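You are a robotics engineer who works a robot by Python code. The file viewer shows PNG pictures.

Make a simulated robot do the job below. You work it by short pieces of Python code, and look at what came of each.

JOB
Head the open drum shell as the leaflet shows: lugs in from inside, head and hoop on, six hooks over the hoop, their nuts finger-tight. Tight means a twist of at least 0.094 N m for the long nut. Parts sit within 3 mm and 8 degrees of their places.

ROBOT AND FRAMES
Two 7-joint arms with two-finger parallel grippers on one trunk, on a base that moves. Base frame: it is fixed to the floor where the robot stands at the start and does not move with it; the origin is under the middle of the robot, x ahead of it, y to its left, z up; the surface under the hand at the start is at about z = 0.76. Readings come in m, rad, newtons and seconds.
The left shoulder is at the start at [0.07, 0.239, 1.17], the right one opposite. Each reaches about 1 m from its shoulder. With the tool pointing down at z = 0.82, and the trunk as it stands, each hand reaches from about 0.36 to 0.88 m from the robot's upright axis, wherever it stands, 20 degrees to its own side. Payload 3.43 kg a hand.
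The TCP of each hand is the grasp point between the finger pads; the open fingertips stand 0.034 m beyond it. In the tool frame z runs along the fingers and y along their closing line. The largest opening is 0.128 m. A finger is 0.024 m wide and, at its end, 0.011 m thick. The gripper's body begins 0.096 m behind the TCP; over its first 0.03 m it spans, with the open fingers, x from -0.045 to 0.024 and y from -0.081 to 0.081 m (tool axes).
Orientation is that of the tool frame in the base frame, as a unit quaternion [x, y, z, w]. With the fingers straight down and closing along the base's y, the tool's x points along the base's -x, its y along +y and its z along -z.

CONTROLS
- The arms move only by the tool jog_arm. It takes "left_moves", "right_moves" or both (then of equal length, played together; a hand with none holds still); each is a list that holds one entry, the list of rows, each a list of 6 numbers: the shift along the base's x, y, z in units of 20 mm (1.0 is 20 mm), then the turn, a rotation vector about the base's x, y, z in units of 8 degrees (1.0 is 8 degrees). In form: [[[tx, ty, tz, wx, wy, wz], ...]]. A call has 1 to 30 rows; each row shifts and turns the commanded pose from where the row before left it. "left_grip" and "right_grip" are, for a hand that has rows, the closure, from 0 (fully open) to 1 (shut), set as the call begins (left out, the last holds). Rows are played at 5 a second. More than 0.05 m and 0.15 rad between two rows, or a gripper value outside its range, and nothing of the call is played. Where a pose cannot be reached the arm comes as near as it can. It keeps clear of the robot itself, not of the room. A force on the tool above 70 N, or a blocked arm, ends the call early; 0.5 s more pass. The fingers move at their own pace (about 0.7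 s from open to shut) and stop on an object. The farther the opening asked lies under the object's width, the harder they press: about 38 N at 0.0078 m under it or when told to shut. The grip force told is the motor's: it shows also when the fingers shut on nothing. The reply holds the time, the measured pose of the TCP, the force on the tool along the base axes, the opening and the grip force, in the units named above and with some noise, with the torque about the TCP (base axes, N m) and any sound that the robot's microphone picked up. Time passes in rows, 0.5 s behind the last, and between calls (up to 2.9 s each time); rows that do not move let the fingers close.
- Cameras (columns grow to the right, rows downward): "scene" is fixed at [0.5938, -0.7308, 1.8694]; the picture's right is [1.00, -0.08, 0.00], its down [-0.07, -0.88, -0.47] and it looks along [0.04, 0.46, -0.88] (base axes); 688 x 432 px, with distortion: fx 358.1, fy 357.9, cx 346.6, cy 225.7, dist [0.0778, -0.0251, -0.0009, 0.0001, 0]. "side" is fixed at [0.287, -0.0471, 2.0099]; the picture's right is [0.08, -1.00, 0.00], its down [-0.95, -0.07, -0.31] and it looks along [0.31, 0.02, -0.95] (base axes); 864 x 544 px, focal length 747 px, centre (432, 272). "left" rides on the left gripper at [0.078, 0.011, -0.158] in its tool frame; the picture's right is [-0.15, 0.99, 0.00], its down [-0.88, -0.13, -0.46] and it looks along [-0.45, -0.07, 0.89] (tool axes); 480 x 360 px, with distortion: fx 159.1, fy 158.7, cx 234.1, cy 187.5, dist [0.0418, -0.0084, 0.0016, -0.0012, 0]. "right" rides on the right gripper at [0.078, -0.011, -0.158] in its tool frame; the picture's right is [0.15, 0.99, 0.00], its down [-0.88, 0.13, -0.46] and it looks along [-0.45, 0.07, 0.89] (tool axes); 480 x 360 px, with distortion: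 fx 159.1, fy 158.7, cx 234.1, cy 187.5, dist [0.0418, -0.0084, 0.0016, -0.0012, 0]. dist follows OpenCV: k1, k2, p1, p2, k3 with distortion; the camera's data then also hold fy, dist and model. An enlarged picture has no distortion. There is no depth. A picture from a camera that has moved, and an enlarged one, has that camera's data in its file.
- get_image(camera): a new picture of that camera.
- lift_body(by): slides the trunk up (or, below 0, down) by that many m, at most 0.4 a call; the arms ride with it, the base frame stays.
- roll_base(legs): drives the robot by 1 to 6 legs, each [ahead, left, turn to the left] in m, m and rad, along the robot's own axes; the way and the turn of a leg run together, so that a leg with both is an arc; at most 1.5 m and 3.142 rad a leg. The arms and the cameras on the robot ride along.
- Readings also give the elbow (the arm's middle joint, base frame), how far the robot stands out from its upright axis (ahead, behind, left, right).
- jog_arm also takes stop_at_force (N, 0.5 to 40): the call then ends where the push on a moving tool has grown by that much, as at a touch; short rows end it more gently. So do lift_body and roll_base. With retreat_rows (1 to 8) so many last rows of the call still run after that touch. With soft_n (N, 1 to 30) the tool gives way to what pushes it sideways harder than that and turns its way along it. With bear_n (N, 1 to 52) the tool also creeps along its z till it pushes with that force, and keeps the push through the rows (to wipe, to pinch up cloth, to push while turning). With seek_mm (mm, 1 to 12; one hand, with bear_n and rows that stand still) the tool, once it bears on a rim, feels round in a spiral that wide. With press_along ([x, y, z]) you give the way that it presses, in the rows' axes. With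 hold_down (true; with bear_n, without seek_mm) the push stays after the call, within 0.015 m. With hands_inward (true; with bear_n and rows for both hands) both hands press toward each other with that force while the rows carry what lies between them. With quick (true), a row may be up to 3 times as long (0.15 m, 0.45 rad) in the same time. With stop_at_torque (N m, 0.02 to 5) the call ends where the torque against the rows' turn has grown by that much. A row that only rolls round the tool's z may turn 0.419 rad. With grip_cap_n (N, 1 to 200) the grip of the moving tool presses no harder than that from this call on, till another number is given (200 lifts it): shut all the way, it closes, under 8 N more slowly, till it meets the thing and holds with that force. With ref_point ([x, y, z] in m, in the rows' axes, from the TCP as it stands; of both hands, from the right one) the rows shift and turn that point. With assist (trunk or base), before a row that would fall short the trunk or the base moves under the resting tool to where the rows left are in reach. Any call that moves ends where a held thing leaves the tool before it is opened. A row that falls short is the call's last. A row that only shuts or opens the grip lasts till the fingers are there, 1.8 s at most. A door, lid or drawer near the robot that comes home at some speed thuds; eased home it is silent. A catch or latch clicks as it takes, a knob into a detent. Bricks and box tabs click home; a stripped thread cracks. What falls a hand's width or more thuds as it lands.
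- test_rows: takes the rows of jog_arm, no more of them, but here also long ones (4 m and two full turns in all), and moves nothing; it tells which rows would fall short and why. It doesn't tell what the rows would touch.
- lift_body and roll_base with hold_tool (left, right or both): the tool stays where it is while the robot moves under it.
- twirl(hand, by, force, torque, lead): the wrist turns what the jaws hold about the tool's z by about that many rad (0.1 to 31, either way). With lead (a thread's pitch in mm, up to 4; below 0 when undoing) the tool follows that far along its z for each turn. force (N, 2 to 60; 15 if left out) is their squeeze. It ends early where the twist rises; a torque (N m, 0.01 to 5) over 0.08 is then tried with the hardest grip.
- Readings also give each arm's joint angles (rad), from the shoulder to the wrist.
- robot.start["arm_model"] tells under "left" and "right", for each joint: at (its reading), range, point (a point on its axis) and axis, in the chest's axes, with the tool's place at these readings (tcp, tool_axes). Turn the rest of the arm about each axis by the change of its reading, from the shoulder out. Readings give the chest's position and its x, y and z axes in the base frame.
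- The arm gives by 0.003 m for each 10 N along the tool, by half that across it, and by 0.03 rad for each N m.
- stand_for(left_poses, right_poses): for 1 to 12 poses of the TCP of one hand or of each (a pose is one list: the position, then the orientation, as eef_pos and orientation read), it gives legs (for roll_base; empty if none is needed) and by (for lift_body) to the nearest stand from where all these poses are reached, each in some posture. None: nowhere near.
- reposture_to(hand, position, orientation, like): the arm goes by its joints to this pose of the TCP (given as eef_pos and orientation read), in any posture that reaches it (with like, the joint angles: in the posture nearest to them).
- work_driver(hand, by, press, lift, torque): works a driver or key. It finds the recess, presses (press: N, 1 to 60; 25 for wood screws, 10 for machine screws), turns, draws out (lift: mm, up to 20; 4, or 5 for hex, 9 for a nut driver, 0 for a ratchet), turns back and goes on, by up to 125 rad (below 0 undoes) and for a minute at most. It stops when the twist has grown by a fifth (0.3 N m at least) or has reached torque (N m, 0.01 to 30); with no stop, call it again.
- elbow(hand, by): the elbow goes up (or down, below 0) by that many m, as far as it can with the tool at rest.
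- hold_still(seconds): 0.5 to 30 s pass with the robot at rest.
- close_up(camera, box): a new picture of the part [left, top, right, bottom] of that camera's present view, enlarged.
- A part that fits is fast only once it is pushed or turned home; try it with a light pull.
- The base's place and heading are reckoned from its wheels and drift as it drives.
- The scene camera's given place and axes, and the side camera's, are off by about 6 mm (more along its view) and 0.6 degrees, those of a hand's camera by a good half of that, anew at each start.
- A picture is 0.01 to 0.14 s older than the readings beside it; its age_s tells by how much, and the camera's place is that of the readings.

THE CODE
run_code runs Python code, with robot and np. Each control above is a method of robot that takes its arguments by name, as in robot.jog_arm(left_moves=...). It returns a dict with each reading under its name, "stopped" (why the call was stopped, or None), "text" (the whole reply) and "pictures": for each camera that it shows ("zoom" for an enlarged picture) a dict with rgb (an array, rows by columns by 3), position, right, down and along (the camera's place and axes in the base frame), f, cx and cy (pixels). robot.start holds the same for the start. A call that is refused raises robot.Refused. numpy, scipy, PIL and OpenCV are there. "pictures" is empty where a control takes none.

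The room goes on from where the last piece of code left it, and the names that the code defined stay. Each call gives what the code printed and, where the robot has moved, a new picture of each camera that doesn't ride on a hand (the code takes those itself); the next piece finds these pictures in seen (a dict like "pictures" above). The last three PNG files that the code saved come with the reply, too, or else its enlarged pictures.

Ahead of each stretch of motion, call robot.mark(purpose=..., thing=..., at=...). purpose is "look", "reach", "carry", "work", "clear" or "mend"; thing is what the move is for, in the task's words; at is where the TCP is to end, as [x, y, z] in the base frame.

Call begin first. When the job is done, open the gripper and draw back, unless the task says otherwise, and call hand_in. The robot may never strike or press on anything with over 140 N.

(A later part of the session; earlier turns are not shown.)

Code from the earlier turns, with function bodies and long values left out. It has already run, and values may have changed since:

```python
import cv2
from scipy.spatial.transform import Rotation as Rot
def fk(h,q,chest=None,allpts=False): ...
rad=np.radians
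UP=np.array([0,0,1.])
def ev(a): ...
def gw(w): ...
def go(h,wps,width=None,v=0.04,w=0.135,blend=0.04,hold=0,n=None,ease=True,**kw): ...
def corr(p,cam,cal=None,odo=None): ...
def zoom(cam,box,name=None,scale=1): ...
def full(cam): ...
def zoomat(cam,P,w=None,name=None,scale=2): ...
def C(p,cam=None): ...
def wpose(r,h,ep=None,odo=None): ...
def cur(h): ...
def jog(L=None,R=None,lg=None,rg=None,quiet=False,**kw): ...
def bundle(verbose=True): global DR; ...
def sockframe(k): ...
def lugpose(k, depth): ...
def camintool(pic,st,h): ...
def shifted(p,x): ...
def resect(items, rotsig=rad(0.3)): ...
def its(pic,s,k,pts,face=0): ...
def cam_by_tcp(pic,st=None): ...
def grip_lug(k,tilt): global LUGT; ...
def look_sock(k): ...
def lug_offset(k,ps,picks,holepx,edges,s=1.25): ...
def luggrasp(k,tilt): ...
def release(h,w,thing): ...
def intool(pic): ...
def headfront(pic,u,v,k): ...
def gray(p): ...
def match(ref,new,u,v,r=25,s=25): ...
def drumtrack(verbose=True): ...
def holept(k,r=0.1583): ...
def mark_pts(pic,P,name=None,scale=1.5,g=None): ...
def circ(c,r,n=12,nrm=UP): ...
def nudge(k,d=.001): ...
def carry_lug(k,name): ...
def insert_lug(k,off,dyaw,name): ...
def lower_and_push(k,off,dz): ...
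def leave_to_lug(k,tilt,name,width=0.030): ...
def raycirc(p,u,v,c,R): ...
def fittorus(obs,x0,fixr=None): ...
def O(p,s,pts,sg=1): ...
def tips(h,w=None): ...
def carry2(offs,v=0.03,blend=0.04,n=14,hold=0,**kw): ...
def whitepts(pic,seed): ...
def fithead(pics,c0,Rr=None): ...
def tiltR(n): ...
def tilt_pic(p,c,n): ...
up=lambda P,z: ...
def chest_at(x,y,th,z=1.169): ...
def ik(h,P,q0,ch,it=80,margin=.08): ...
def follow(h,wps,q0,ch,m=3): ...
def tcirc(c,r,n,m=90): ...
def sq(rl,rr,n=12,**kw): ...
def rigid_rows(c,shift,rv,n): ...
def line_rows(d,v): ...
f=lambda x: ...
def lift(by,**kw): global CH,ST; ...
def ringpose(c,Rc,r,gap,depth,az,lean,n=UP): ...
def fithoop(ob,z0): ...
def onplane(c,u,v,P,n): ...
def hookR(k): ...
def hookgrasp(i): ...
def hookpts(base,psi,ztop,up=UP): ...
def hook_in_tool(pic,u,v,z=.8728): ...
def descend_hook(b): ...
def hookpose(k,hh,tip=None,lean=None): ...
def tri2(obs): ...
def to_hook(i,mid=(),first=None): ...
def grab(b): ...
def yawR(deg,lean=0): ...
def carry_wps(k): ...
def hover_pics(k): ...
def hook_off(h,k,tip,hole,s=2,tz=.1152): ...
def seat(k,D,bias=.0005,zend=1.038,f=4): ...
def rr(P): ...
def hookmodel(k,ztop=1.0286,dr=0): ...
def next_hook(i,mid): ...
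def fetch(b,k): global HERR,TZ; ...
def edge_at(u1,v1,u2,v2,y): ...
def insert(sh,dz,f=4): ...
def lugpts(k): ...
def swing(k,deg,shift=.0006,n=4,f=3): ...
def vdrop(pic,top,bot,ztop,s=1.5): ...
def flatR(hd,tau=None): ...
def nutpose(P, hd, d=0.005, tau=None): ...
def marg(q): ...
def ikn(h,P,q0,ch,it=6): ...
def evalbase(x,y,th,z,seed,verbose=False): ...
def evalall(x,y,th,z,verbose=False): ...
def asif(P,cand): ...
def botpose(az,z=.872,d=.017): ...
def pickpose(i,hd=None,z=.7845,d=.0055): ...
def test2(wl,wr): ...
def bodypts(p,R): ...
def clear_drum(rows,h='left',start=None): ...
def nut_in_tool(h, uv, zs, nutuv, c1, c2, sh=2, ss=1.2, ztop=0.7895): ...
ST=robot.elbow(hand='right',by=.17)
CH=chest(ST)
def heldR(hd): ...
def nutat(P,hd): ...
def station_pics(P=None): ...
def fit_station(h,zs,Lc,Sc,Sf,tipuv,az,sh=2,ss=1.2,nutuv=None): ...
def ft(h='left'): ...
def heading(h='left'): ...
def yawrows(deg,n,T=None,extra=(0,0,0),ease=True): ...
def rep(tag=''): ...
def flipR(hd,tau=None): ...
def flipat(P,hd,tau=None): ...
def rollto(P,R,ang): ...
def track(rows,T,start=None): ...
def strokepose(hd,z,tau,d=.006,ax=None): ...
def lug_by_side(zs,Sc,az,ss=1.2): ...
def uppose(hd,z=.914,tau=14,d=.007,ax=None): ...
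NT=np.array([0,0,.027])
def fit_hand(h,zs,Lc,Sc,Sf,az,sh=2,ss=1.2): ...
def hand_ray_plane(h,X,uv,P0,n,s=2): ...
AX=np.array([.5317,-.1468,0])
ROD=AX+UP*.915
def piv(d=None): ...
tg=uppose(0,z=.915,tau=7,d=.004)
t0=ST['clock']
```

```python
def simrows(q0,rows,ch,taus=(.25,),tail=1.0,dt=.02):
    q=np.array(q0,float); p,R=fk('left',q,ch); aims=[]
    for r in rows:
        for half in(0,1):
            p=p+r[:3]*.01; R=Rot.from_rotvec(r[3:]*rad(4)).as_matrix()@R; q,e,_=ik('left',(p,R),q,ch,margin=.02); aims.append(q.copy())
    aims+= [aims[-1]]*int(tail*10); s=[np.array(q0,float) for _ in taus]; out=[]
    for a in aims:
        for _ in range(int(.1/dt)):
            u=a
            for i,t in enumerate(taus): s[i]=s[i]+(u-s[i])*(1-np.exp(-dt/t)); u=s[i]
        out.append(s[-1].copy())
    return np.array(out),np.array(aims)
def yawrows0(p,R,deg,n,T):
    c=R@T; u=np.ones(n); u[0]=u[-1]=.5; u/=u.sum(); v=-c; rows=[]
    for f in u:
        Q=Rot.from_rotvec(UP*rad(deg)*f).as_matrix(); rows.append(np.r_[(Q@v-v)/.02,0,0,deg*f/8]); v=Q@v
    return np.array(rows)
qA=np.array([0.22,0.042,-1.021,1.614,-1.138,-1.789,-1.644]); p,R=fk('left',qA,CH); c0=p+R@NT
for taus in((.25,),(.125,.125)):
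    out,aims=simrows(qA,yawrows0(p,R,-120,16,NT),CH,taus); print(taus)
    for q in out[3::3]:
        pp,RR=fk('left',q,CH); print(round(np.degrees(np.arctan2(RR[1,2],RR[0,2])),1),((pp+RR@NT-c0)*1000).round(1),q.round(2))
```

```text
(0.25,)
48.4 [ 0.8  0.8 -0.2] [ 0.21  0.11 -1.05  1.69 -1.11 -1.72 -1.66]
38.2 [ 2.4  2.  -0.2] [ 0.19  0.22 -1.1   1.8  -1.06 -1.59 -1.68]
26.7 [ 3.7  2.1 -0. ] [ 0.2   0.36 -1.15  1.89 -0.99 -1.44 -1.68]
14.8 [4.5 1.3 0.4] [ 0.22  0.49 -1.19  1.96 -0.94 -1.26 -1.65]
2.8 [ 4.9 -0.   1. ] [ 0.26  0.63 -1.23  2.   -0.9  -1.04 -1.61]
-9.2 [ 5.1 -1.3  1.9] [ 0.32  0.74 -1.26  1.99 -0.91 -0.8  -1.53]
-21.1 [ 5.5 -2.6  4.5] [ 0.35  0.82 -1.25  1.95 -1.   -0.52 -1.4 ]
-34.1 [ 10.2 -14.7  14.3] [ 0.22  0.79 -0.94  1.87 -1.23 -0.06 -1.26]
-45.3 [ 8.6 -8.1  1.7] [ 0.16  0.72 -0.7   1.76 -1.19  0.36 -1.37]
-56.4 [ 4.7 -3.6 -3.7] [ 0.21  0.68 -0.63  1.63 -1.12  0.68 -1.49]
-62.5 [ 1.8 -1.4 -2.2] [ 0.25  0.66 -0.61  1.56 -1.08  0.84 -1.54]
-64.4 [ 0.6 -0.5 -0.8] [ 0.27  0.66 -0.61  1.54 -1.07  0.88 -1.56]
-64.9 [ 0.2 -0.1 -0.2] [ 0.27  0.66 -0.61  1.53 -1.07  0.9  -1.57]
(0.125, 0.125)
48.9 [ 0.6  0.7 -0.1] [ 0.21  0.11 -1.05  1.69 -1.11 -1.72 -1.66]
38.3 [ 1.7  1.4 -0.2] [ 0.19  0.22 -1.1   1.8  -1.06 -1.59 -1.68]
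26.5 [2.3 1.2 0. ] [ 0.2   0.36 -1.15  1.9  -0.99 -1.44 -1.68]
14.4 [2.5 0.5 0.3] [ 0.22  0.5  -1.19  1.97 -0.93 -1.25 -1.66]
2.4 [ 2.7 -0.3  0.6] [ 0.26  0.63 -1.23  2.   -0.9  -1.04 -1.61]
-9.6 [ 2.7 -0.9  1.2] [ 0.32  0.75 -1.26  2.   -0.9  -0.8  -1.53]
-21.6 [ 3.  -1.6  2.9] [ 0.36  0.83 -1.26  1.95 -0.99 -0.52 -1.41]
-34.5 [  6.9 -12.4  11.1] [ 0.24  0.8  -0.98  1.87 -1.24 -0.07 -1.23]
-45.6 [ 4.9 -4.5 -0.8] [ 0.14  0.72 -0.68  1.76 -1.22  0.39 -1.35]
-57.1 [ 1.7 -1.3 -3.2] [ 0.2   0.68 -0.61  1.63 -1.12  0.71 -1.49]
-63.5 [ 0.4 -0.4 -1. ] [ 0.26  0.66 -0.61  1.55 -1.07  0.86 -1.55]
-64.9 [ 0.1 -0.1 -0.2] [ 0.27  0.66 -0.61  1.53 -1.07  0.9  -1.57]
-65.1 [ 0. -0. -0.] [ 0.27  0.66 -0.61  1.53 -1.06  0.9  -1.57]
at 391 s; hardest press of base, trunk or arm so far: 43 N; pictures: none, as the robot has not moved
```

```python
def swivel(q,P,amt,ch):
    q=np.array(q); n0=None
    for _ in range(int(abs(amt)/.05)+1):
        p,R,pts,ax=fk('left',q,ch,True); J=np.r_[np.cross(ax,p-pts).T,.3*ax.T]; n=np.linalg.svd(J)[2][-1]
        if n0 is None:
            dz=fk('left',q+n*.01,ch,True)[2][3][2]-pts[3][2]; n=n*np.sign(dz)*np.sign(amt)
        elif n@n0<0: n=-n
        n0=n; q,e,el=ik('left',P,q+n*abs(amt)/(int(abs(amt)/.05)+1),ch,margin=.02)
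    return q,el
def qpath(q0,tau,h0,h1,ch,step=2):
    # joint path by heading, from q0 at heading 0
    Q={0:q0}
    for s,e in((1,h1),(-1,h0)):
        q=q0
        for a in range(s*step,e+s*step,s*step): q,er,_=ik('left',uppose(a,tau=tau),q,ch,margin=.02); Q[a]=q
    ks=sorted(Q); return np.array(ks),np.array([Q[k] for k in ks])
def curv(ks,qs,ch,s2=.04,w=.65):
    o=[]
    for i in range(3,len(ks)-3,2):
        d=rad(ks[i+3]-ks[i]); qq=(qs[i+3]+qs[i-3]-2*qs[i])/d**2
        p,R=fk('left',qs[i],ch); p2,R2=fk('left',qs[i]+qq*s2/2*w*w,ch); e=(p2+R2@NT)-(p+R@NT); a=ev(rad(ks[i]))
        o.append([ks[i],e@a*1e3,e@np.cross(UP,a)*1e3,e[2]*1e3])
    return np.array(o)
qn=np.array(ST['left_joint angles'])
for tau in(0,7,14,21):
    P=uppose(0,tau=tau); qb,_,_=ik('left',P,qn,CH)
    for amt in(-1.2,-.9,-.6,-.3,0,.4,.8,1.2):
        q,el=swivel(qb,P,amt,CH) if amt else (qb,fk('left',qb,CH,True)[2][3])
        ks,qs=qpath(q,tau,-62,66,CH); c=curv(ks,qs,CH); m=c[:,0]>=-22
        print(tau,amt,el.round(2),'all',np.abs(c[:,1:]).max(0).round(1),'>-22',np.abs(c[m,1:]).max(0).round(1),'marg',min(marg(x).min() for x in qs).round(2),'el60',fk('left',qs[-1],CH,True)[2][3].round(2))
```

```text
0 -1.2 [-0.06 -0.08  0.97] all [9.6 8.8 5.5] >-22 [9.6 8.8 5.5] marg 0.02 el60 [ 0.11 -0.29  0.99]
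0 -0.9 [-0.04 -0.03  0.98] all [8.4 7.1 4.5] >-22 [8.1 7.1 4.5] marg 0.02 el60 [ 0.11 -0.29  0.99]
0 -0.6 [-0.02  0.01  0.99] all [6.9 5.  4.4] >-22 [5.9 5.  4.4] marg 0.08 el60 [ 0.12 -0.27  0.99]
0 -0.3 [0.01 0.06 1.  ] all [5.5 3.3 4.6] >-22 [4.  3.3 4.6] marg 0.16 el60 [ 0.13 -0.24  0.98]
0 0 [0.05 0.09 1.02] all [4.3 2.4 4.7] >-22 [4.1 2.4 4.7] marg 0.24 el60 [ 0.15 -0.2   0.98]
0 0.4 [0.1  0.12 1.04] all [3.5 1.8 4.5] >-22 [3.5 1.8 4.5] marg 0.1 el60 [ 0.18 -0.16  0.98]
0 0.8 [0.15 0.13 1.07] all [3.2 2.8 4. ] >-22 [3.2 2.8 3.9] marg 0.02 el60 [ 0.2  -0.15  0.99]
0 1.2 [0.21 0.13 1.1 ] all [2.8 5.7 4.3] >-22 [2.8 5.7 4.3] marg 0.02 el60 [ 0.2  -0.15  0.99]
7 -1.2 [-0.05 -0.06  0.97] all [3.5 2.7 4.5] >-22 [3.1 2.7 4.5] marg 0.02 el60 [ 0.1  -0.29  0.99]
7 -0.9 [-0.04 -0.02  0.98] all [3.8 1.5 2.6] >-22 [3.8 1.5 2.6] marg 0.02 el60 [ 0.1  -0.29  0.99]
7 -0.6 [-0.02  0.03  0.99] all [6.9 1.1 5.8] >-22 [5.4 1.1 5.8] marg 0.1 el60 [ 0.11 -0.26  0.98]
7 -0.3 [0.02 0.07 1.01] all [13.4  4.8 11.1] >-22 [ 4.   2.2 11.1] marg 0.19 el60 [ 0.13 -0.23  0.98]
7 0 [0.05 0.1  1.03] all [7.7 2.3 8.8] >-22 [3.6 1.7 7.5] marg 0.24 el60 [ 0.15 -0.19  0.98]
7 0.4 [0.1  0.13 1.05] all [5.1 2.  7.1] >-22 [3.5 1.6 5.8] marg 0.06 el60 [ 0.18 -0.15  0.98]
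7 0.8 [0.16 0.14 1.08] all [3.8 4.4 5.8] >-22 [3.4 4.4 4.7] marg 0.02 el60 [ 0.2  -0.14  0.99]
7 1.2 [0.21 0.14 1.11] all [3.3 7.  4.6] >-22 [3.3 7.  4.6] marg 0.02 el60 [ 0.2  -0.14  0.99]
14 -1.2 [-0.04 -0.04  0.97] all [6.5 5.8 5.9] >-22 [4.9 5.5 5.9] marg 0.02 el60 [ 0.1  -0.3   0.99]
14 -0.9 [-0.03  0.    0.98] all [4.8 4.  3.1] >-22 [3.9 3.9 3.1] marg 0.02 el60 [ 0.1  -0.3   0.99]
14 -0.6 [-0.    0.04  1.  ] all [3.8 2.3 1.9] >-22 [3.8 2.3 1.9] marg 0.11 el60 [ 0.11 -0.26  0.98]
14 -0.3 [0.03 0.08 1.01] all [3.5 1.2 2. ] >-22 [3.5 1.2 1.2] marg 0.21 el60 [ 0.13 -0.22  0.98]
14 0 [0.06 0.11 1.03] all [8.8 2.3 6.8] >-22 [3.6 0.8 2.7] marg 0.19 el60 [ 0.16 -0.18  0.98]
14 0.4 [0.11 0.14 1.06] all [12.1  5.6 16.3] >-22 [4.  0.9 4.3] marg 0.02 el60 [ 0.19 -0.14  0.99]
14 0.8 [0.17 0.15 1.09] all [6.4 5.4 9.6] >-22 [4.1 5.4 4.4] marg 0.02 el60 [ 0.19 -0.14  0.99]
14 1.2 [0.22 0.15 1.13] all [4.5 9.  6.6] >-22 [4.  9.  4.9] marg 0.02 el60 [ 0.19 -0.14  0.99]
21 -1.2 [-0.03 -0.03  0.97] all [12.3 11.6  5.4] >-22 [5.6 7.3 5.4] marg 0.02 el60 [ 0.1  -0.29  0.99]
21 -0.9 [-0.01  0.01  0.98] all [8.7 8.3 2.7] >-22 [4.6 5.9 2.7] marg 0.02 el60 [ 0.1  -0.29  0.99]
21 -0.6 [0.01 0.05 1.  ] all [6.1 5.4 1.6] >-22 [3.6 4.2 1.6] marg 0.13 el60 [ 0.12 -0.25  0.98]
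21 -0.3 [0.04 0.09 1.02] all [4.2 3.  1.2] >-22 [3.1 2.4 1.1] marg 0.24 el60 [ 0.14 -0.2   0.98]
21 0 [0.08 0.12 1.04] all [3.1 1.2 0.8] >-22 [3.  1.2 0.6] marg 0.13 el60 [ 0.17 -0.16  0.98]
21 0.4 [0.13 0.15 1.07] all [5.2 2.2 2.8] >-22 [3.6 2.2 2. ] marg 0.02 el60 [ 0.19 -0.13  0.99]
21 0.8 [0.18 0.16 1.11] all [27.1 16.4 20.6] >-22 [4.  7.5 4.9] marg 0.02 el60 [ 0.19 -0.13  0.99]
21 1.2 [0.23 0.16 1.14] all [ 7.8 12.4 12.1] >-22 [ 4.3 12.4  5.9] marg 0.02 el60 [ 0.19 -0.13  0.99]
at 391 s; hardest press of base, trunk or arm so far: 43 N; pictures: none, as the robot has not moved
```

```python
r=robot.close_up(camera='left',box=[205,140,265,185]); print([k for k in r.keys()][:30])
STAU=17; ZC=.914; DD=.006; S2=.04
def strokerows(h0,h1,n,ease=(.6,.6),corr=(0,0,0),dz=0):
    # rows that turn the tool about the rod, drawn back so as to undo the lag's chord error
    p,R=cur('left'); u=np.ones(n); u[0],u[-1]=ease; u/=u.sum(); sc=np.r_[0,np.cumsum(u)]*(h1-h0)
    w=np.r_[0,np.diff(sc)]/.2*np.pi/180; wf=np.zeros(n+1)
    for i in range(1,n+1): wf[i]=wf[i-1]+(w[i]-wf[i-1])*.55
    back=.255*S2/2*wf**2; back[-1]=0; v0=-(R@NT); P=[]
    for i,(s,b) in enumerate(zip(sc,back)):
        Q=Rot.from_rotvec(UP*rad(s)).as_matrix(); P.append(Q@v0-ev(rad(h0+s))*b+np.array(corr)*min(1,i/(n*.6)))
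    return np.c_[np.diff(P,axis=0)/.02,np.zeros((n,2)),np.diff(sc)/8]
def setNT():
    global NT,ROD
    NT=np.array([0,0,.034-DD]); ROD=AX+UP*ZC
zs=zoomat('side',ROD,w=60,name='a1.png',scale=1.2)
AX=np.array([.5317,-.1470,0]); setNT()
tg=uppose(0,z=ZC,tau=STAU,d=DD); robot.mark(purpose='reach',thing='long nut',at=tg[0].tolist())
go('left',[tg],v=.005,w=.06,hold=1,quiet=True); rep()
LIGHT=gw(.0122); OPEN=gw(.0195)
robot.mark(purpose='work',thing='long nut',at=uppose(45,z=ZC,tau=STAU,d=DD)[0].tolist())
t0=ST['clock']; jog(L=np.r_[np.zeros((1,6)),strokerows(0,45,7)],lg=LIGHT,stop_at_torque=.12,quiet=True); rep('fwd'); print(ST['clock']-t0,ST['left_gripper_force'])
h=zoom('left',[205,140,265,185],'a2.png',2)
t0=ST['clock']; jog(L=strokerows(45,-15,8,ease=(.5,1)),lg=OPEN,quiet=True); rep('back'); print(ST['clock']-t0)
h=zoom('left',[205,140,265,185],'a3.png',2)
ST=robot.hold_still(seconds=.5); rep('rest')
```

```text
['stopped', 'text', '7.97 times; it has an f, cx and cy of its own', 'pictures']
 hd 0.3 nut [0.7 3.4 0.1] FL [-0.4  0.1 -0.8] Tz -0.003 w 0.0205 | R [ 2.4 -0.4 -0.6] [2.0, 0.3, -0.2] 0.0  []
fwd hd 44.9 nut [-0.4  1.2  0.4] FL [-0.1  0.5  0.2] Tz 0.009 w 0.0126 | R [ 2.5 -0.2 -0.8] [0.7, -0.1, 0.4] 0.0  []
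3.1999999999999886 4.3
back hd -14.9 nut [ 1.   1.9 -0.4] FL [0.4 0.  0.6] Tz -0.043 w 0.0198 | R [ 2.4  0.3 -0.8] [0.3, -0.4, -0.6] 0.02  []
2.1999999999999886
rest hd -14.9 nut [ 1.1  2.1 -0.5] FL [-0.09  0.03  0.22] Tz -0.000 w 0.0198 | R [ 2.4  0.3 -0.8] [-0.03, -0.33, 0.03] 0.01  []
at 399 s; hardest press of base, trunk or arm so far: 43 N; pictures: scene, side, a1.png, a2.png, a3.png
```

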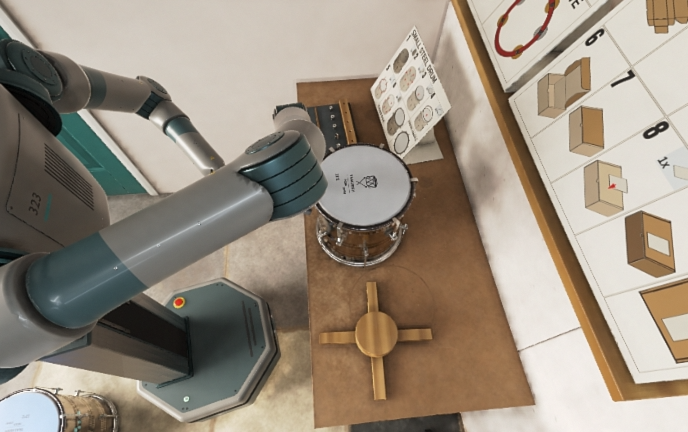

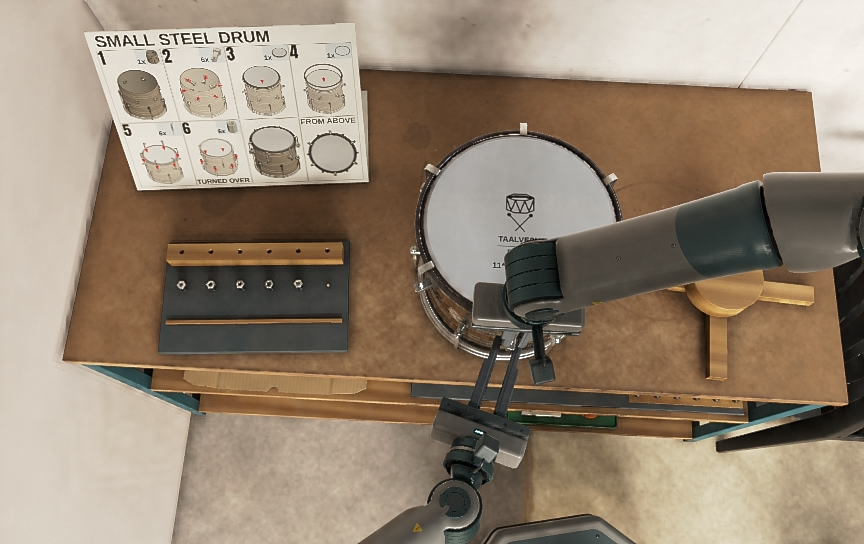

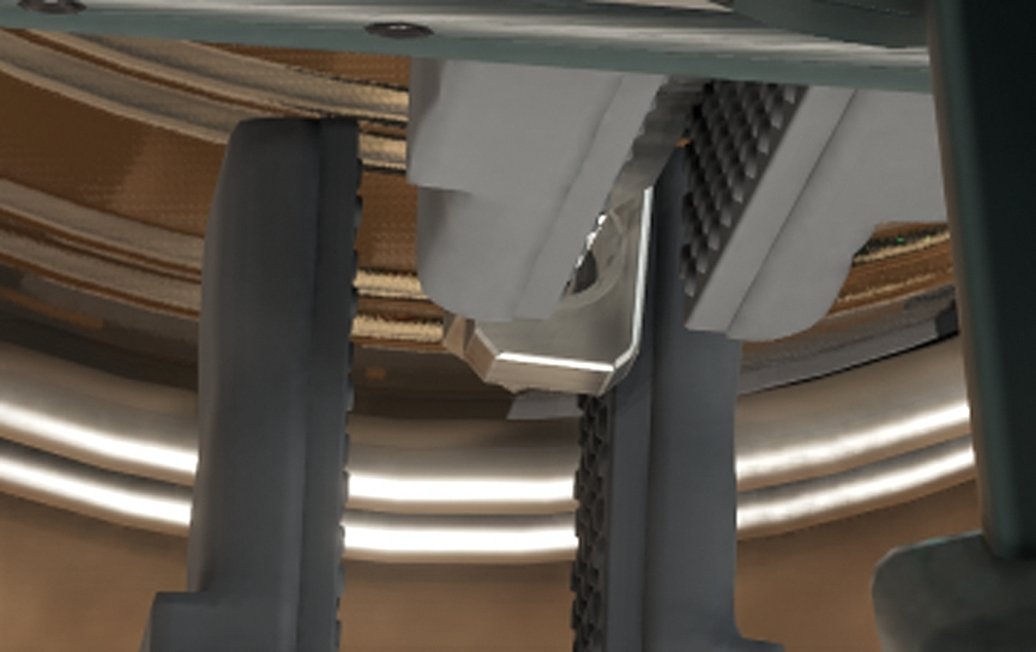

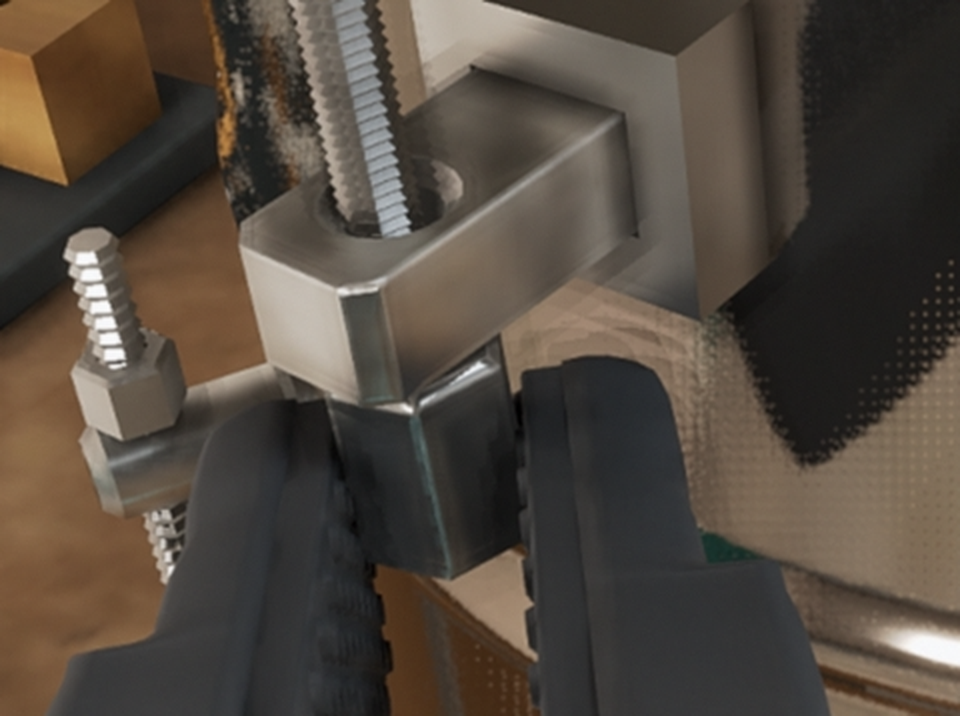

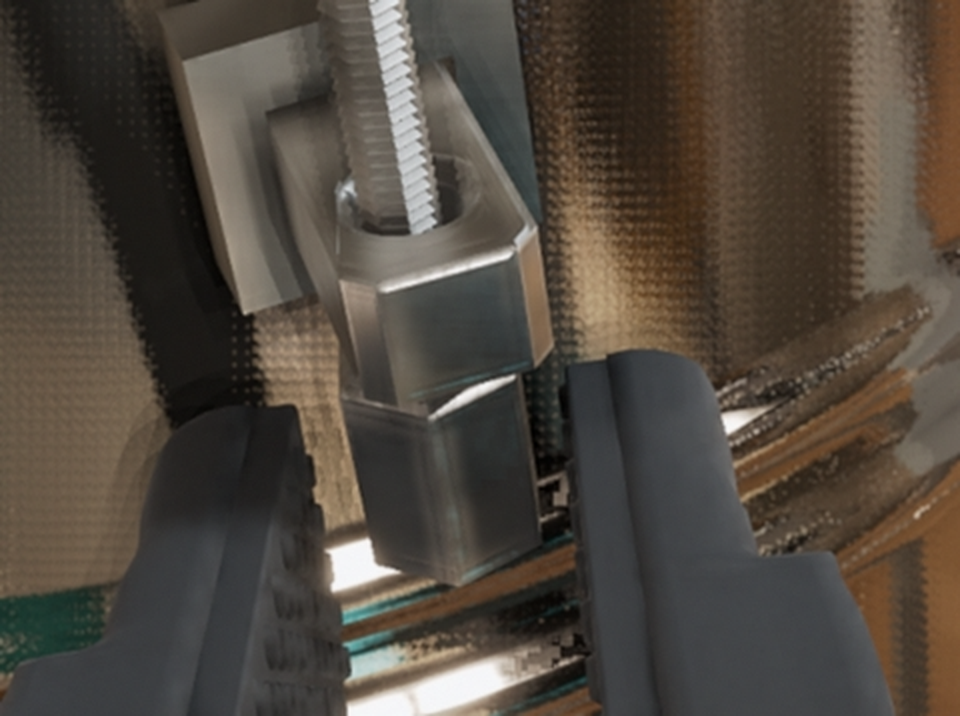

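```python
S2=.018; HA,HB=-15,45
h0=h
def cycle(corr=(0,0,0),stop=None,grip=None):
    kw={} if stop is None else dict(stop_at_torque=stop)
    t0=ST['clock']; jog(L=np.r_[np.zeros((1,6)),strokerows(HA,HB,8,corr=corr)],lg=LIGHT if grip is None else grip,quiet=True,**kw); rep('fwd %.1f'%(ST['clock']-t0))
    if ST['stopped']: return False
    jog(L=strokerows(HB,HA,8),lg=OPEN,quiet=True); rep('back'); return True
cycle(corr=(-.0005,-.0012,0)); cycle(); cycle()
h=zoom('left',[205,140,265,185],'a3.png',2)
```

```text
fwd 2.7 hd 44.9 nut [-0.5  0.4  0.8] FL [-1.1  0.8  1. ] Tz -0.016 w 0.0128 | R [ 2.7 -0.7 -0.7] [0.1, -1.0, 0.2] 0.0  []
back hd -14.9 nut [-1.  -0.2 -1. ] FL [-0.4 -0.2 -0.4] Tz -0.002 w 0.0198 | R [ 2.1  0.7 -0.2] [0.8, -0.5, 0.5] -0.01  []
fwd 2.6 hd 45.0 nut [-0.1  1.  -0.3] FL [-1.7  0.1  0.9] Tz 0.006 w 0.0129 | R [ 1.6 -1.6 -0.3] [1.8, -0.7, 0.5] 0.04  []
back hd -14.9 nut [-1.9 -0.   0.6] FL [-0.6  0.1  0. ] Tz -0.008 w 0.0198 | R [ 2.8 -0.2  0.4] [0.4, -0.3, 0.0] 0.03  []
fwd 2.3 hd 45.0 nut [-0.5 -0.  -0.5] FL [-0.1  0.8  0.1] Tz 0.013 w 0.0129 | R [ 1.7 -2.4 -0.1] [0.2, -2.5, 0.9] -0.01  []
back hd -14.9 nut [0.1 0.7 0.1] FL [-0.9  0.7 -0.2] Tz -0.012 w 0.0198 | R [ 3.1 -0.7  0.6] [0.9, 0.2, 0.3] 0.01  []
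at 412 s; hardest press of base, trunk or arm so far: 43 N; pictures: scene, side, a3.png
```

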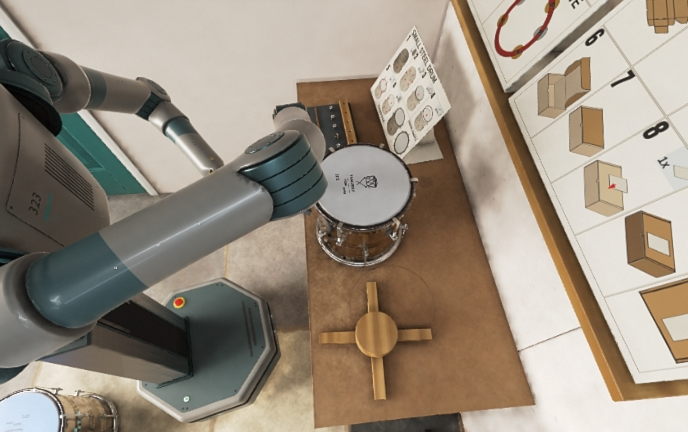

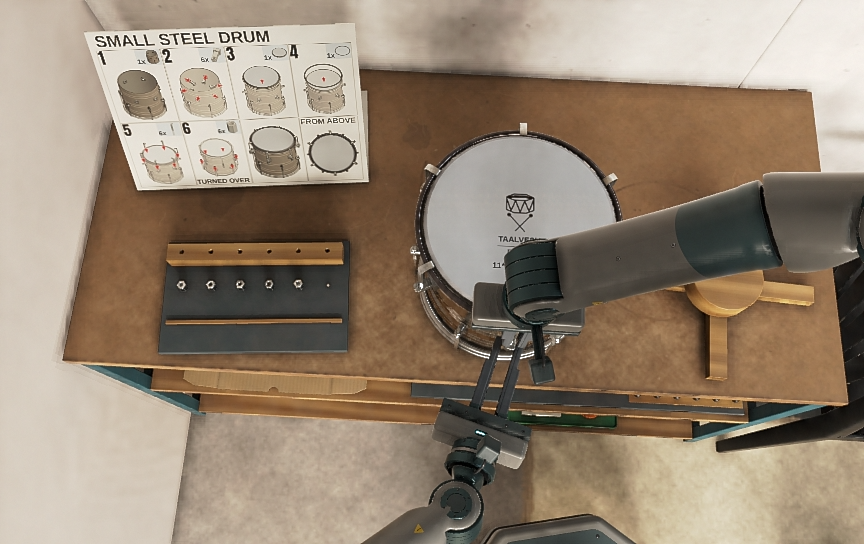

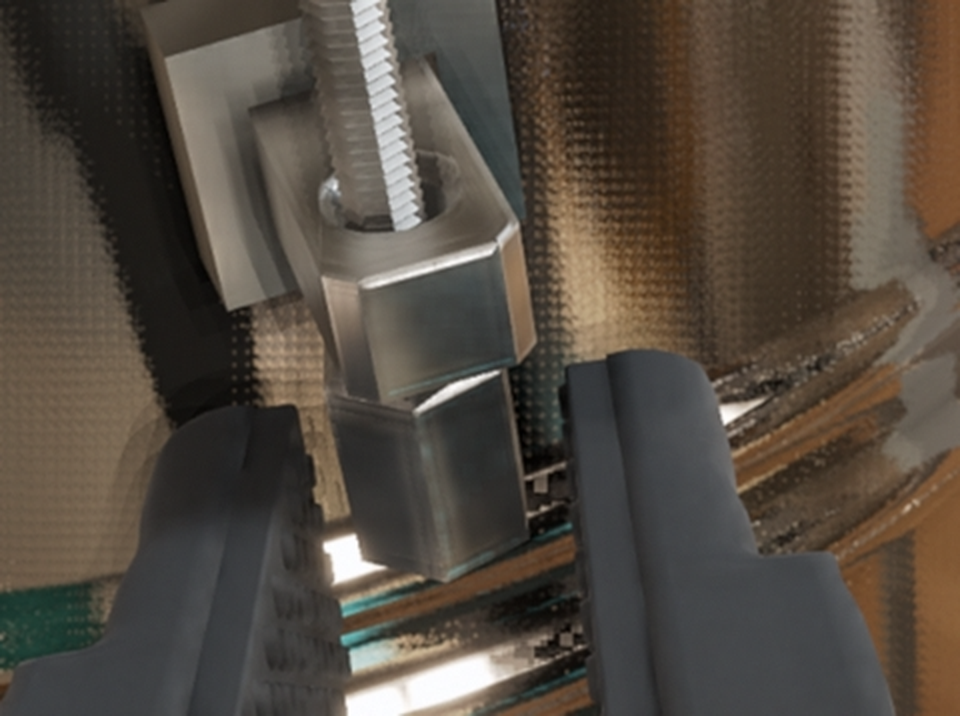

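```python
def shift_of(a,b,box,s=2,rng_=22):
    A=cv2.resize(cv2.cvtColor(np.asarray(a['rgb']).astype(np.uint8),cv2.COLOR_RGB2GRAY),None,fx=4,fy=4,interpolation=cv2.INTER_CUBIC).astype(np.float32)
    B=cv2.resize(cv2.cvtColor(np.asarray(b['rgb']).astype(np.uint8),cv2.COLOR_RGB2GRAY),None,fx=4,fy=4,interpolation=cv2.INTER_CUBIC).astype(np.float32)
    x0,y0,x1,y1=[int(v*4/s) for v in box]; r=rng_*2; T=A[y0:y1,x0:x1]; ya=max(0,y0-r); S=B[ya:y1+r,x0-r:x1+r]
    m=cv2.matchTemplate(S,T,cv2.TM_CCOEFF_NORMED); _,c,_,l=cv2.minMaxLoc(m); return (l[0]-r)/2,(l[1]+ya-y0)/2,round(c,2)
print('lug',shift_of(h0,h,(370,235,535,300))); print('socket',shift_of(h0,h,(215,250,290,325)))
print('nut top',shift_of(h0,h,(420,385,520,425))); print('nut bottom',shift_of(h0,h,(385,545,540,595))); print('rod',shift_of(h0,h,(375,40,430,160)))
hh=zoom('left',[205,110,265,155],'a3.png',2)
r=robot.get_image(camera='left'); print(list(r.keys()))
```

```text
lug (-17.5, -4.0, 0.99)
socket (-16.5, -5.0, 0.97)
nut top (-16.0, -5.5, 0.98)
nut bottom (-13.5, -4.0, 0.98)
rod (-17.5, -2.0, 0.99)
['stopped', 'text', 'taken', 'pictures']
at 412 s; hardest press of base, trunk or arm so far: 43 N; pictures: a3.png
```

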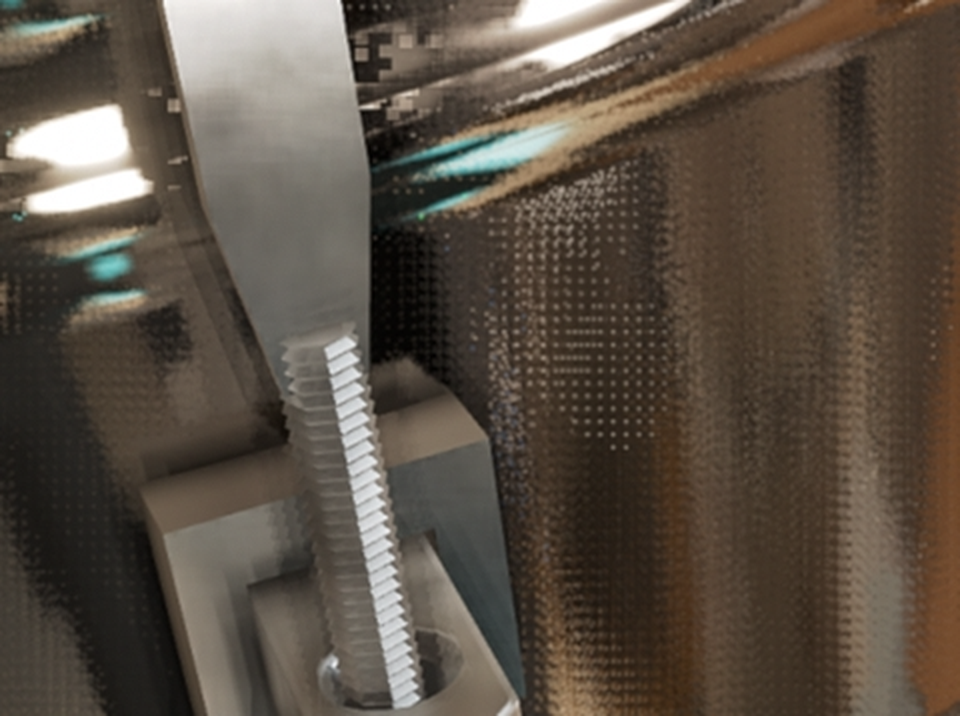

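```python
h0=h; hh0=hh
for i in range(6):
    if not cycle(stop=.09): break
h=zoom('left',[205,140,265,185],'a3.png',2); hh=zoom('left',[205,110,265,155])
def prog(h0,h,hh0,hh): print('lug',shift_of(h0,h,(355,230,520,295)),'nut top',shift_of(h0,h,(405,380,505,420)),'nut bottom',shift_of(h0,h,(370,540,525,590)),'strip',shift_of(hh0,hh,(270,290,380,390)))
prog(h0,h,hh0,hh)
```

```text
fwd 2.5 hd 45.0 nut [0.1 0.7 0.2] FL [-0.7  1.2 -0.1] Tz -0.026 w 0.0134 | R [ 3.  -1.3 -0.2] [0.6, -2.4, 0.5] -0.03  []
back hd -14.9 nut [ 0.9  0.8 -1.2] FL [ 0.1  0.  -0.1] Tz -0.001 w 0.0202 | R [ 1.  -0.5  0.2] [0.1, -1.1, -1.2] 0.0  []
fwd 2.7 hd 45.1 nut [0.1 1.5 0.4] FL [-1.3  0.6 -0.4] Tz -0.006 w 0.0129 | R [ 1.9 -1.6 -0.5] [1.1, -0.9, 0.3] 0.02  []
back hd -15.0 nut [ 0.9 -0.  -1.2] FL [ 0.4 -0.1 -0.3] Tz -0.030 w 0.0194 | R [2.7 0.2 1.2] [0.6, -0.4, 0.2] -0.01  []
fwd 2.7 hd 44.8 nut [ 1.4  0.5 -0.7] FL [-0.9  1.   0.1] Tz -0.016 w 0.0128 | R [ 1.4 -0.9  0.1] [0.9, -0.4, 0.5] 0.0  []
back hd -14.8 nut [ 0.5 -0.6 -0.1] FL [ 0.   0.3 -0.2] Tz -0.018 w 0.0199 | R [ 1.9 -0.5  0.3] [0.6, -0.4, 0.2] 0.01  []
fwd 2.6 hd 45.1 nut [ 1.   0.3 -0.6] FL [-2.   1.3  0.6] Tz -0.013 w 0.0128 | R [ 1.9 -0.5  0.1] [1.7, -1.6, 0.2] 0.0  []
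back hd -14.8 nut [1.  0.8 0.4] FL [-0.3 -0.5 -0.9] Tz 0.015 w 0.02 | R [ 1.5 -0.1 -0.1] [0.1, 0.3, -0.2] 0.01  []
fwd 2.6 hd 45.1 nut [ 0.7  0.6 -0.3] FL [-1.8  1.6 -1.1] Tz 0.006 w 0.0129 | R [ 2.4 -1.7  0.9] [1.2, -2.0, 0.0] 0.02  []
back hd -14.8 nut [1.  0.2 0. ] FL [0.7 0.5 1. ] Tz -0.038 w 0.0188 | R [ 2.6 -0.3  0.4] [-0.1, 1.0, -1.1] 0.01  []
fwd 2.5 hd 45.3 nut [ 1.   0.1 -0.5] FL [-0.6  2.4  0.1] Tz 0.013 w 0.0129 | R [ 2.4 -0.9  0.2] [0.0, -2.1, 0.4] 0.01  []
back hd -14.7 nut [ 1.9  2.7 -0.2] FL [ 0.8  0.1 -0.4] Tz 0.012 w 0.0191 | R [ 2.  -0.2 -0.3] [1.3, 0.3, 0.4] 0.03  []
lug (14.0, 6.0, 0.99) nut top (4.0, -1.0, 0.63) nut bottom (22.0, 1.5, 0.7) strip (15.5, 4.5, 0.99)
at 441 s; hardest press of base, trunk or arm so far: 43 N; pictures: scene, side, a3.png
```

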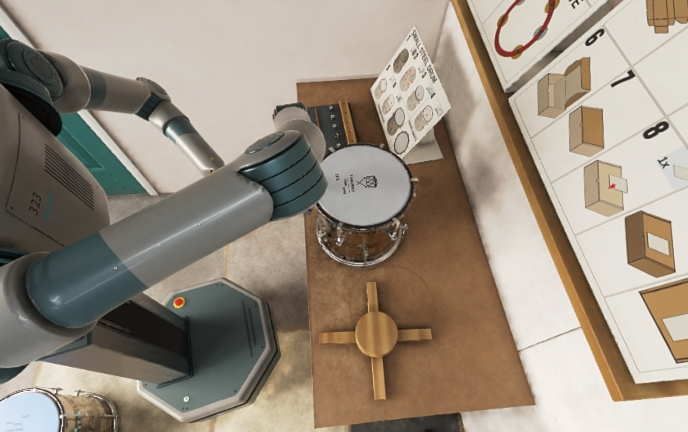

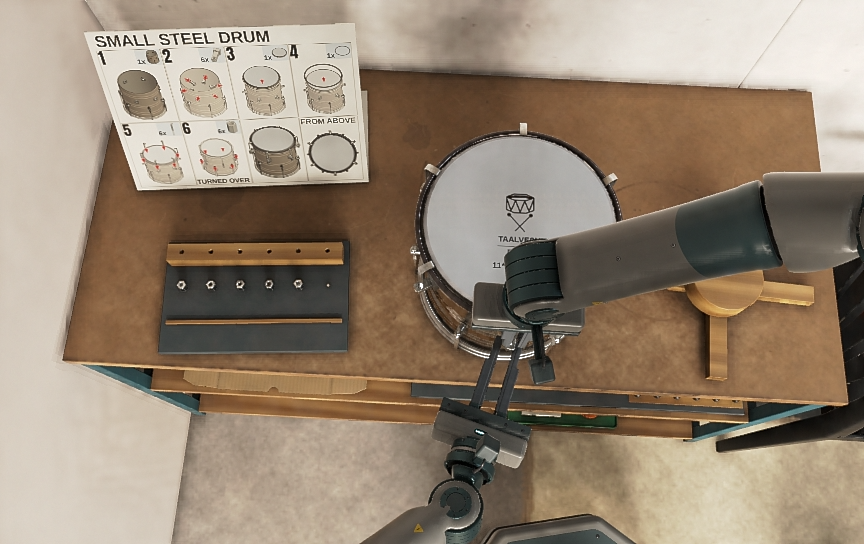

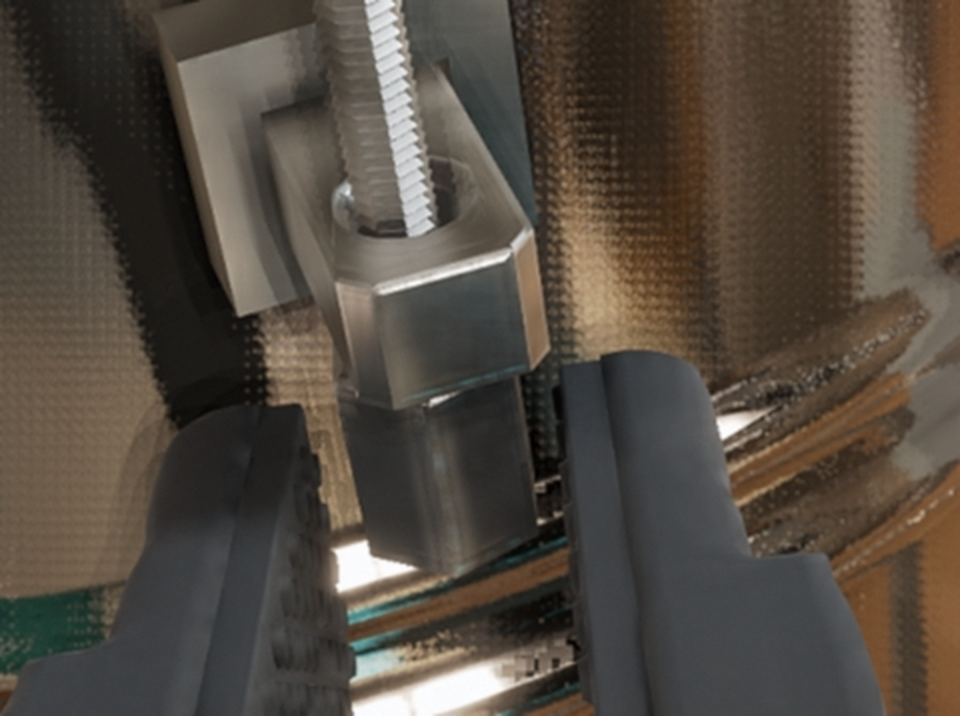

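```python
h0=h; hh0=hh
for i in range(6):
    if not cycle(stop=.09): break
print(i,ST['text'])
h=zoom('left',[205,140,265,185],'a3.png',2); hh=zoom('left',[205,110,265,155])
```

```text
fwd 0.7 hd -15.0 nut [ 1.7  2.2 -0.4] FL [-0.8 -1.8  0.3] Tz 0.002 w 0.0128 | R [ 2.  -0.3 -0.3] [0.9, 0.0, 0.7] 0.01 stopped in row 1 (left hand): the torque grew by the amount asked; the commanded pose is now the measured one []
0 clock: 441.8
left_eef_pos: [0.5077, -0.1406, 0.9218]
left_orientation: [0.797, -0.104, 0.59, 0.079]
left_ft_force: [-0.8, -1.8, 0.3]
left_ft_torque: [0.02, 0.03, -0.05]
left_gripper_width: 0.0128
left_gripper_force: 3.3
left_joint angles: [0.271, 0.778, -1.157, 2.016, -0.756, -0.635, -1.684]
left_elbow: [0.0678, 0.1601, 1.0727]
right_eef_pos: [0.5229, -0.148, 1.0397]
right_orientation: [-0.003, 1.0, -0.003, 0.0]
right_ft_force: [0.9, 0.0, 0.7]
right_ft_torque: [0.09, -0.01, 0.01]
right_gripper_width: 0.009
right_gripper_force: 38.4
right_joint angles: [1.798, -0.119, -2.18, 1.538, -1.272, 0.965, -1.433]
right_elbow: [0.5273, -0.4299, 1.4652]
left joints allow a turn about the tool's z of: [2.094, -5.061]
trunk travel left (down, up): [-0.866, 0.074]
robot x, y, heading: [0.02, -0.3834, 0.224]
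stands out: [0.594, 0.299, 0.601, 0.304]
chest position: [0.0241, -0.3806, 1.3863]
chest axes: [[0.9748, 0.223, -0.0035], [-0.223, 0.9748, -0.0014], [0.0031, 0.0021, 1.0]]
hardest press of base, trunk or arm so far: 43 N
stops so far: 1
stopped in row 1 (left hand): the torque grew by the amount asked; the commanded pose is now the measured one
at 442 s; hardest press of base, trunk or arm so far: 43 N; pictures: scene, side, a3.png
```

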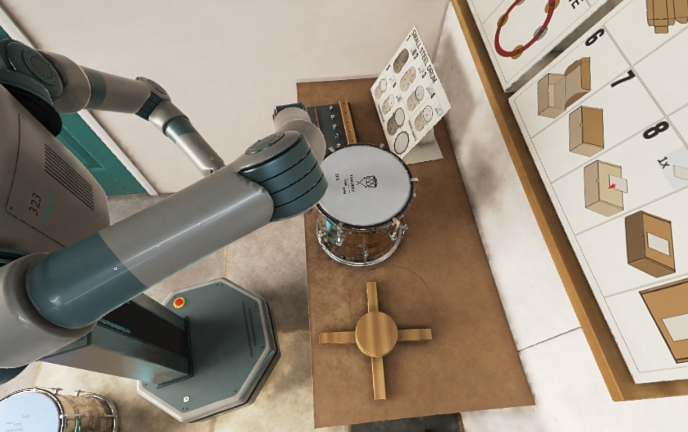

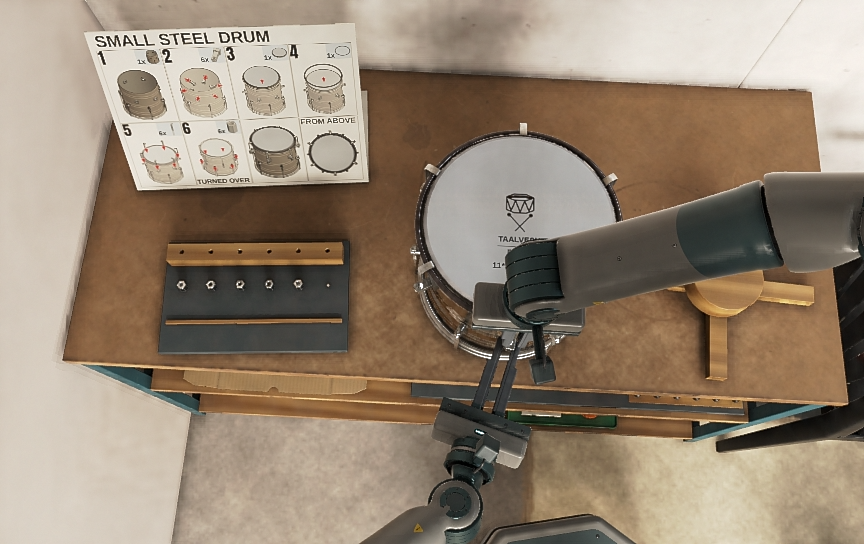

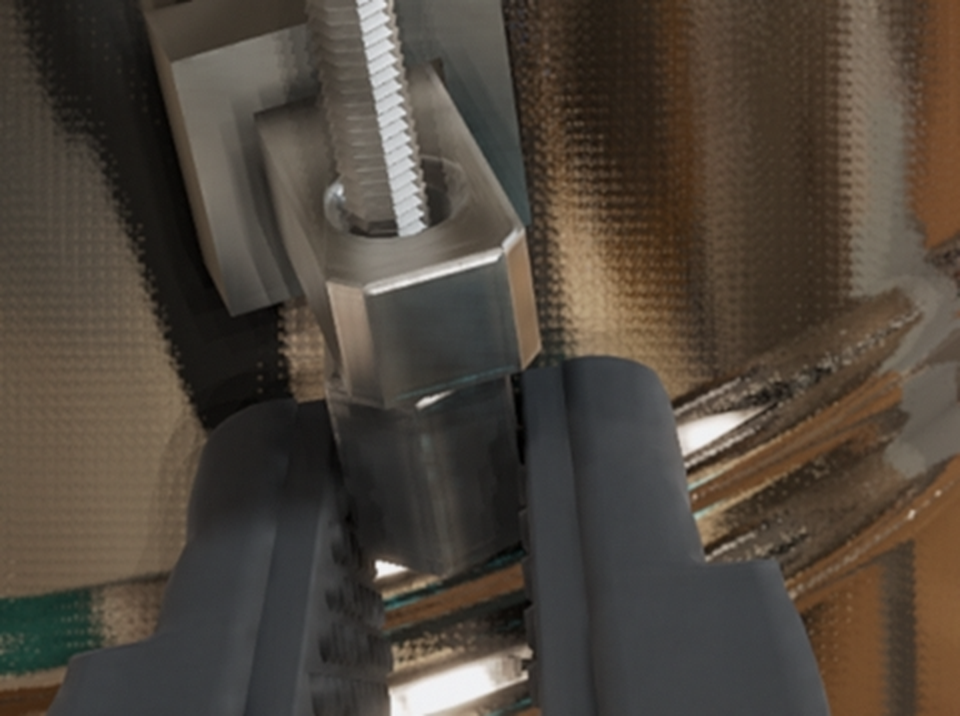

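```python
PIV=np.array([.0003,.0004,0])
def piverr():
    p,R=cur('left'); return p+R@NT-ROD-PIV
def twist():
    p,R=cur('left'); F=np.array(ST['left_ft_force']); return -(np.array(ST['left_ft_torque'])-np.cross(R@NT,F))[2]
def fwd(stop=.11,grip=None,gain=.4,h1=None,rate=8):
    h1=HB if h1 is None else h1; h0=heading(); h0=HA if abs(h0-HA)<.7 else h0; n=max(3,int(np.ceil((h1-h0)/rate+.4)))
    rows=strokerows(h0,h1,n,corr=-gain*piverr())
    if ST['left_gripper_width']>.017: rows=np.r_[np.zeros((1,6)),rows]
    jog(L=rows,lg=LIGHT if grip is None else grip,quiet=True,stop_at_torque=stop); rep('fwd')
    return bool(ST['stopped'])
def back(gain=.4,h1=None):
    h1=HA if h1 is None else h1; h0=heading(); h0=HB if abs(h0-HB)<.7 else h0; n=max(3,int(np.ceil((h0-h1)/8+.4)))
    jog(L=strokerows(h0,h1,n,corr=-gain*piverr()),lg=OPEN,quiet=True); rep('back')
for i in range(7):
    if fwd(gain=.8 if i==0 else .3): break
    back(gain=.3)
print(i,ST['left_gripper_force'],twist())
h=zoom('left',[205,140,265,185],'a3.png',2)
```

```text
fwd hd 44.9 nut [-0.  -0.1 -0.5] FL [0.4 1.7 0.9] Tz -0.015 w 0.0128 | R [ 1.7 -2.9 -0.1] [-0.7, -2.5, 1.1] 0.01  []
back hd -15.0 nut [-1.1 -0.8  0.4] FL [ 0.1  0.4 -0.5] Tz -0.001 w 0.0199 | R [ 2.8 -0.4 -0.8] [1.4, 0.4, 0.4] 0.01  []
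fwd hd 44.9 nut [ 0.  -1.   1.6] FL [-1.   2.5 -0.1] Tz -0.056 w 0.0128 | R [ 3.9 -1.3  0.3] [1.2, -2.3, 0.1] -0.01  []
back hd -14.9 nut [-0.5 -0.8  0.1] FL [ 0.3 -0.1  0.7] Tz 0.001 w 0.0199 | R [2.6 0.8 0.7] [0.8, -0.2, 0.7] 0.01  []
fwd hd 44.9 nut [-0.  -0.  -0.9] FL [-1.1  2.5  0.3] Tz -0.038 w 0.0127 | R [ 1.9 -1.3 -0.2] [1.0, -2.2, -0.9] 0.02  []
back hd -14.7 nut [-0.8  2.   0.6] FL [-0.2 -0.1  1. ] Tz -0.026 w 0.0198 | R [0.9 1.1 0.7] [0.7, -1.1, 0.2] 0.03  []
fwd hd 44.9 nut [0.2 1.8 0.3] FL [-0.6  1.3  3.2] Tz -0.016 w 0.0129 | R [ 1.3 -1.1 -0.5] [-0.1, -2.3, 0.2] 0.03  []
back hd -15.0 nut [-0.1  1.1 -0.9] FL [-0.4  0.5  0.6] Tz 0.010 w 0.0199 | R [ 2.5 -0.5 -0.8] [-0.7, -1.3, -0.4] 0.0  []
fwd hd 45.0 nut [-0.2 -1.  -0.7] FL [-1.4  1.8 -0.4] Tz -0.031 w 0.0129 | R [ 2.2 -2.8  0.4] [0.5, -1.4, 1.0] -0.02  []
back hd -14.9 nut [ 1.7 -0.1  0.1] FL [ 0.3 -0.1 -0.3] Tz -0.009 w 0.0201 | R [ 2.1 -0.5 -0.4] [0.7, 0.4, 1.1] -0.01  []
fwd hd 45.0 nut [0.1 0.3 0.3] FL [0.4 0.7 1.1] Tz 0.004 w 0.013 | R [ 1.2 -1.2  0.8] [-0.3, -2.1, 0.7] -0.01  []
back hd -14.7 nut [ 1.2  1.5 -0.5] FL [-0.2  1.2 -0.2] Tz 0.000 w 0.0201 | R [ 1.5  0.5 -0.5] [0.5, -0.2, 0.9] -0.03  []
fwd hd 45.3 nut [0.2 0.7 0.6] FL [-1.9  2.6  0.6] Tz -0.025 w 0.013 | R [ 3.2 -2.4 -0.5] [2.5, -2.4, 1.2] -0.02  []
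back hd -14.8 nut [1.7 1.8 0.8] FL [ 0.2 -0.6 -0.5] Tz 0.024 w 0.0197 | R [ 1.4 -0.4  1.4] [0.7, 0.2, 0.9] -0.03  []
6 0.1 -0.024189118267154974
at 473 s; hardest press of base, trunk or arm so far: 43 N; pictures: scene, side, a3.png
```

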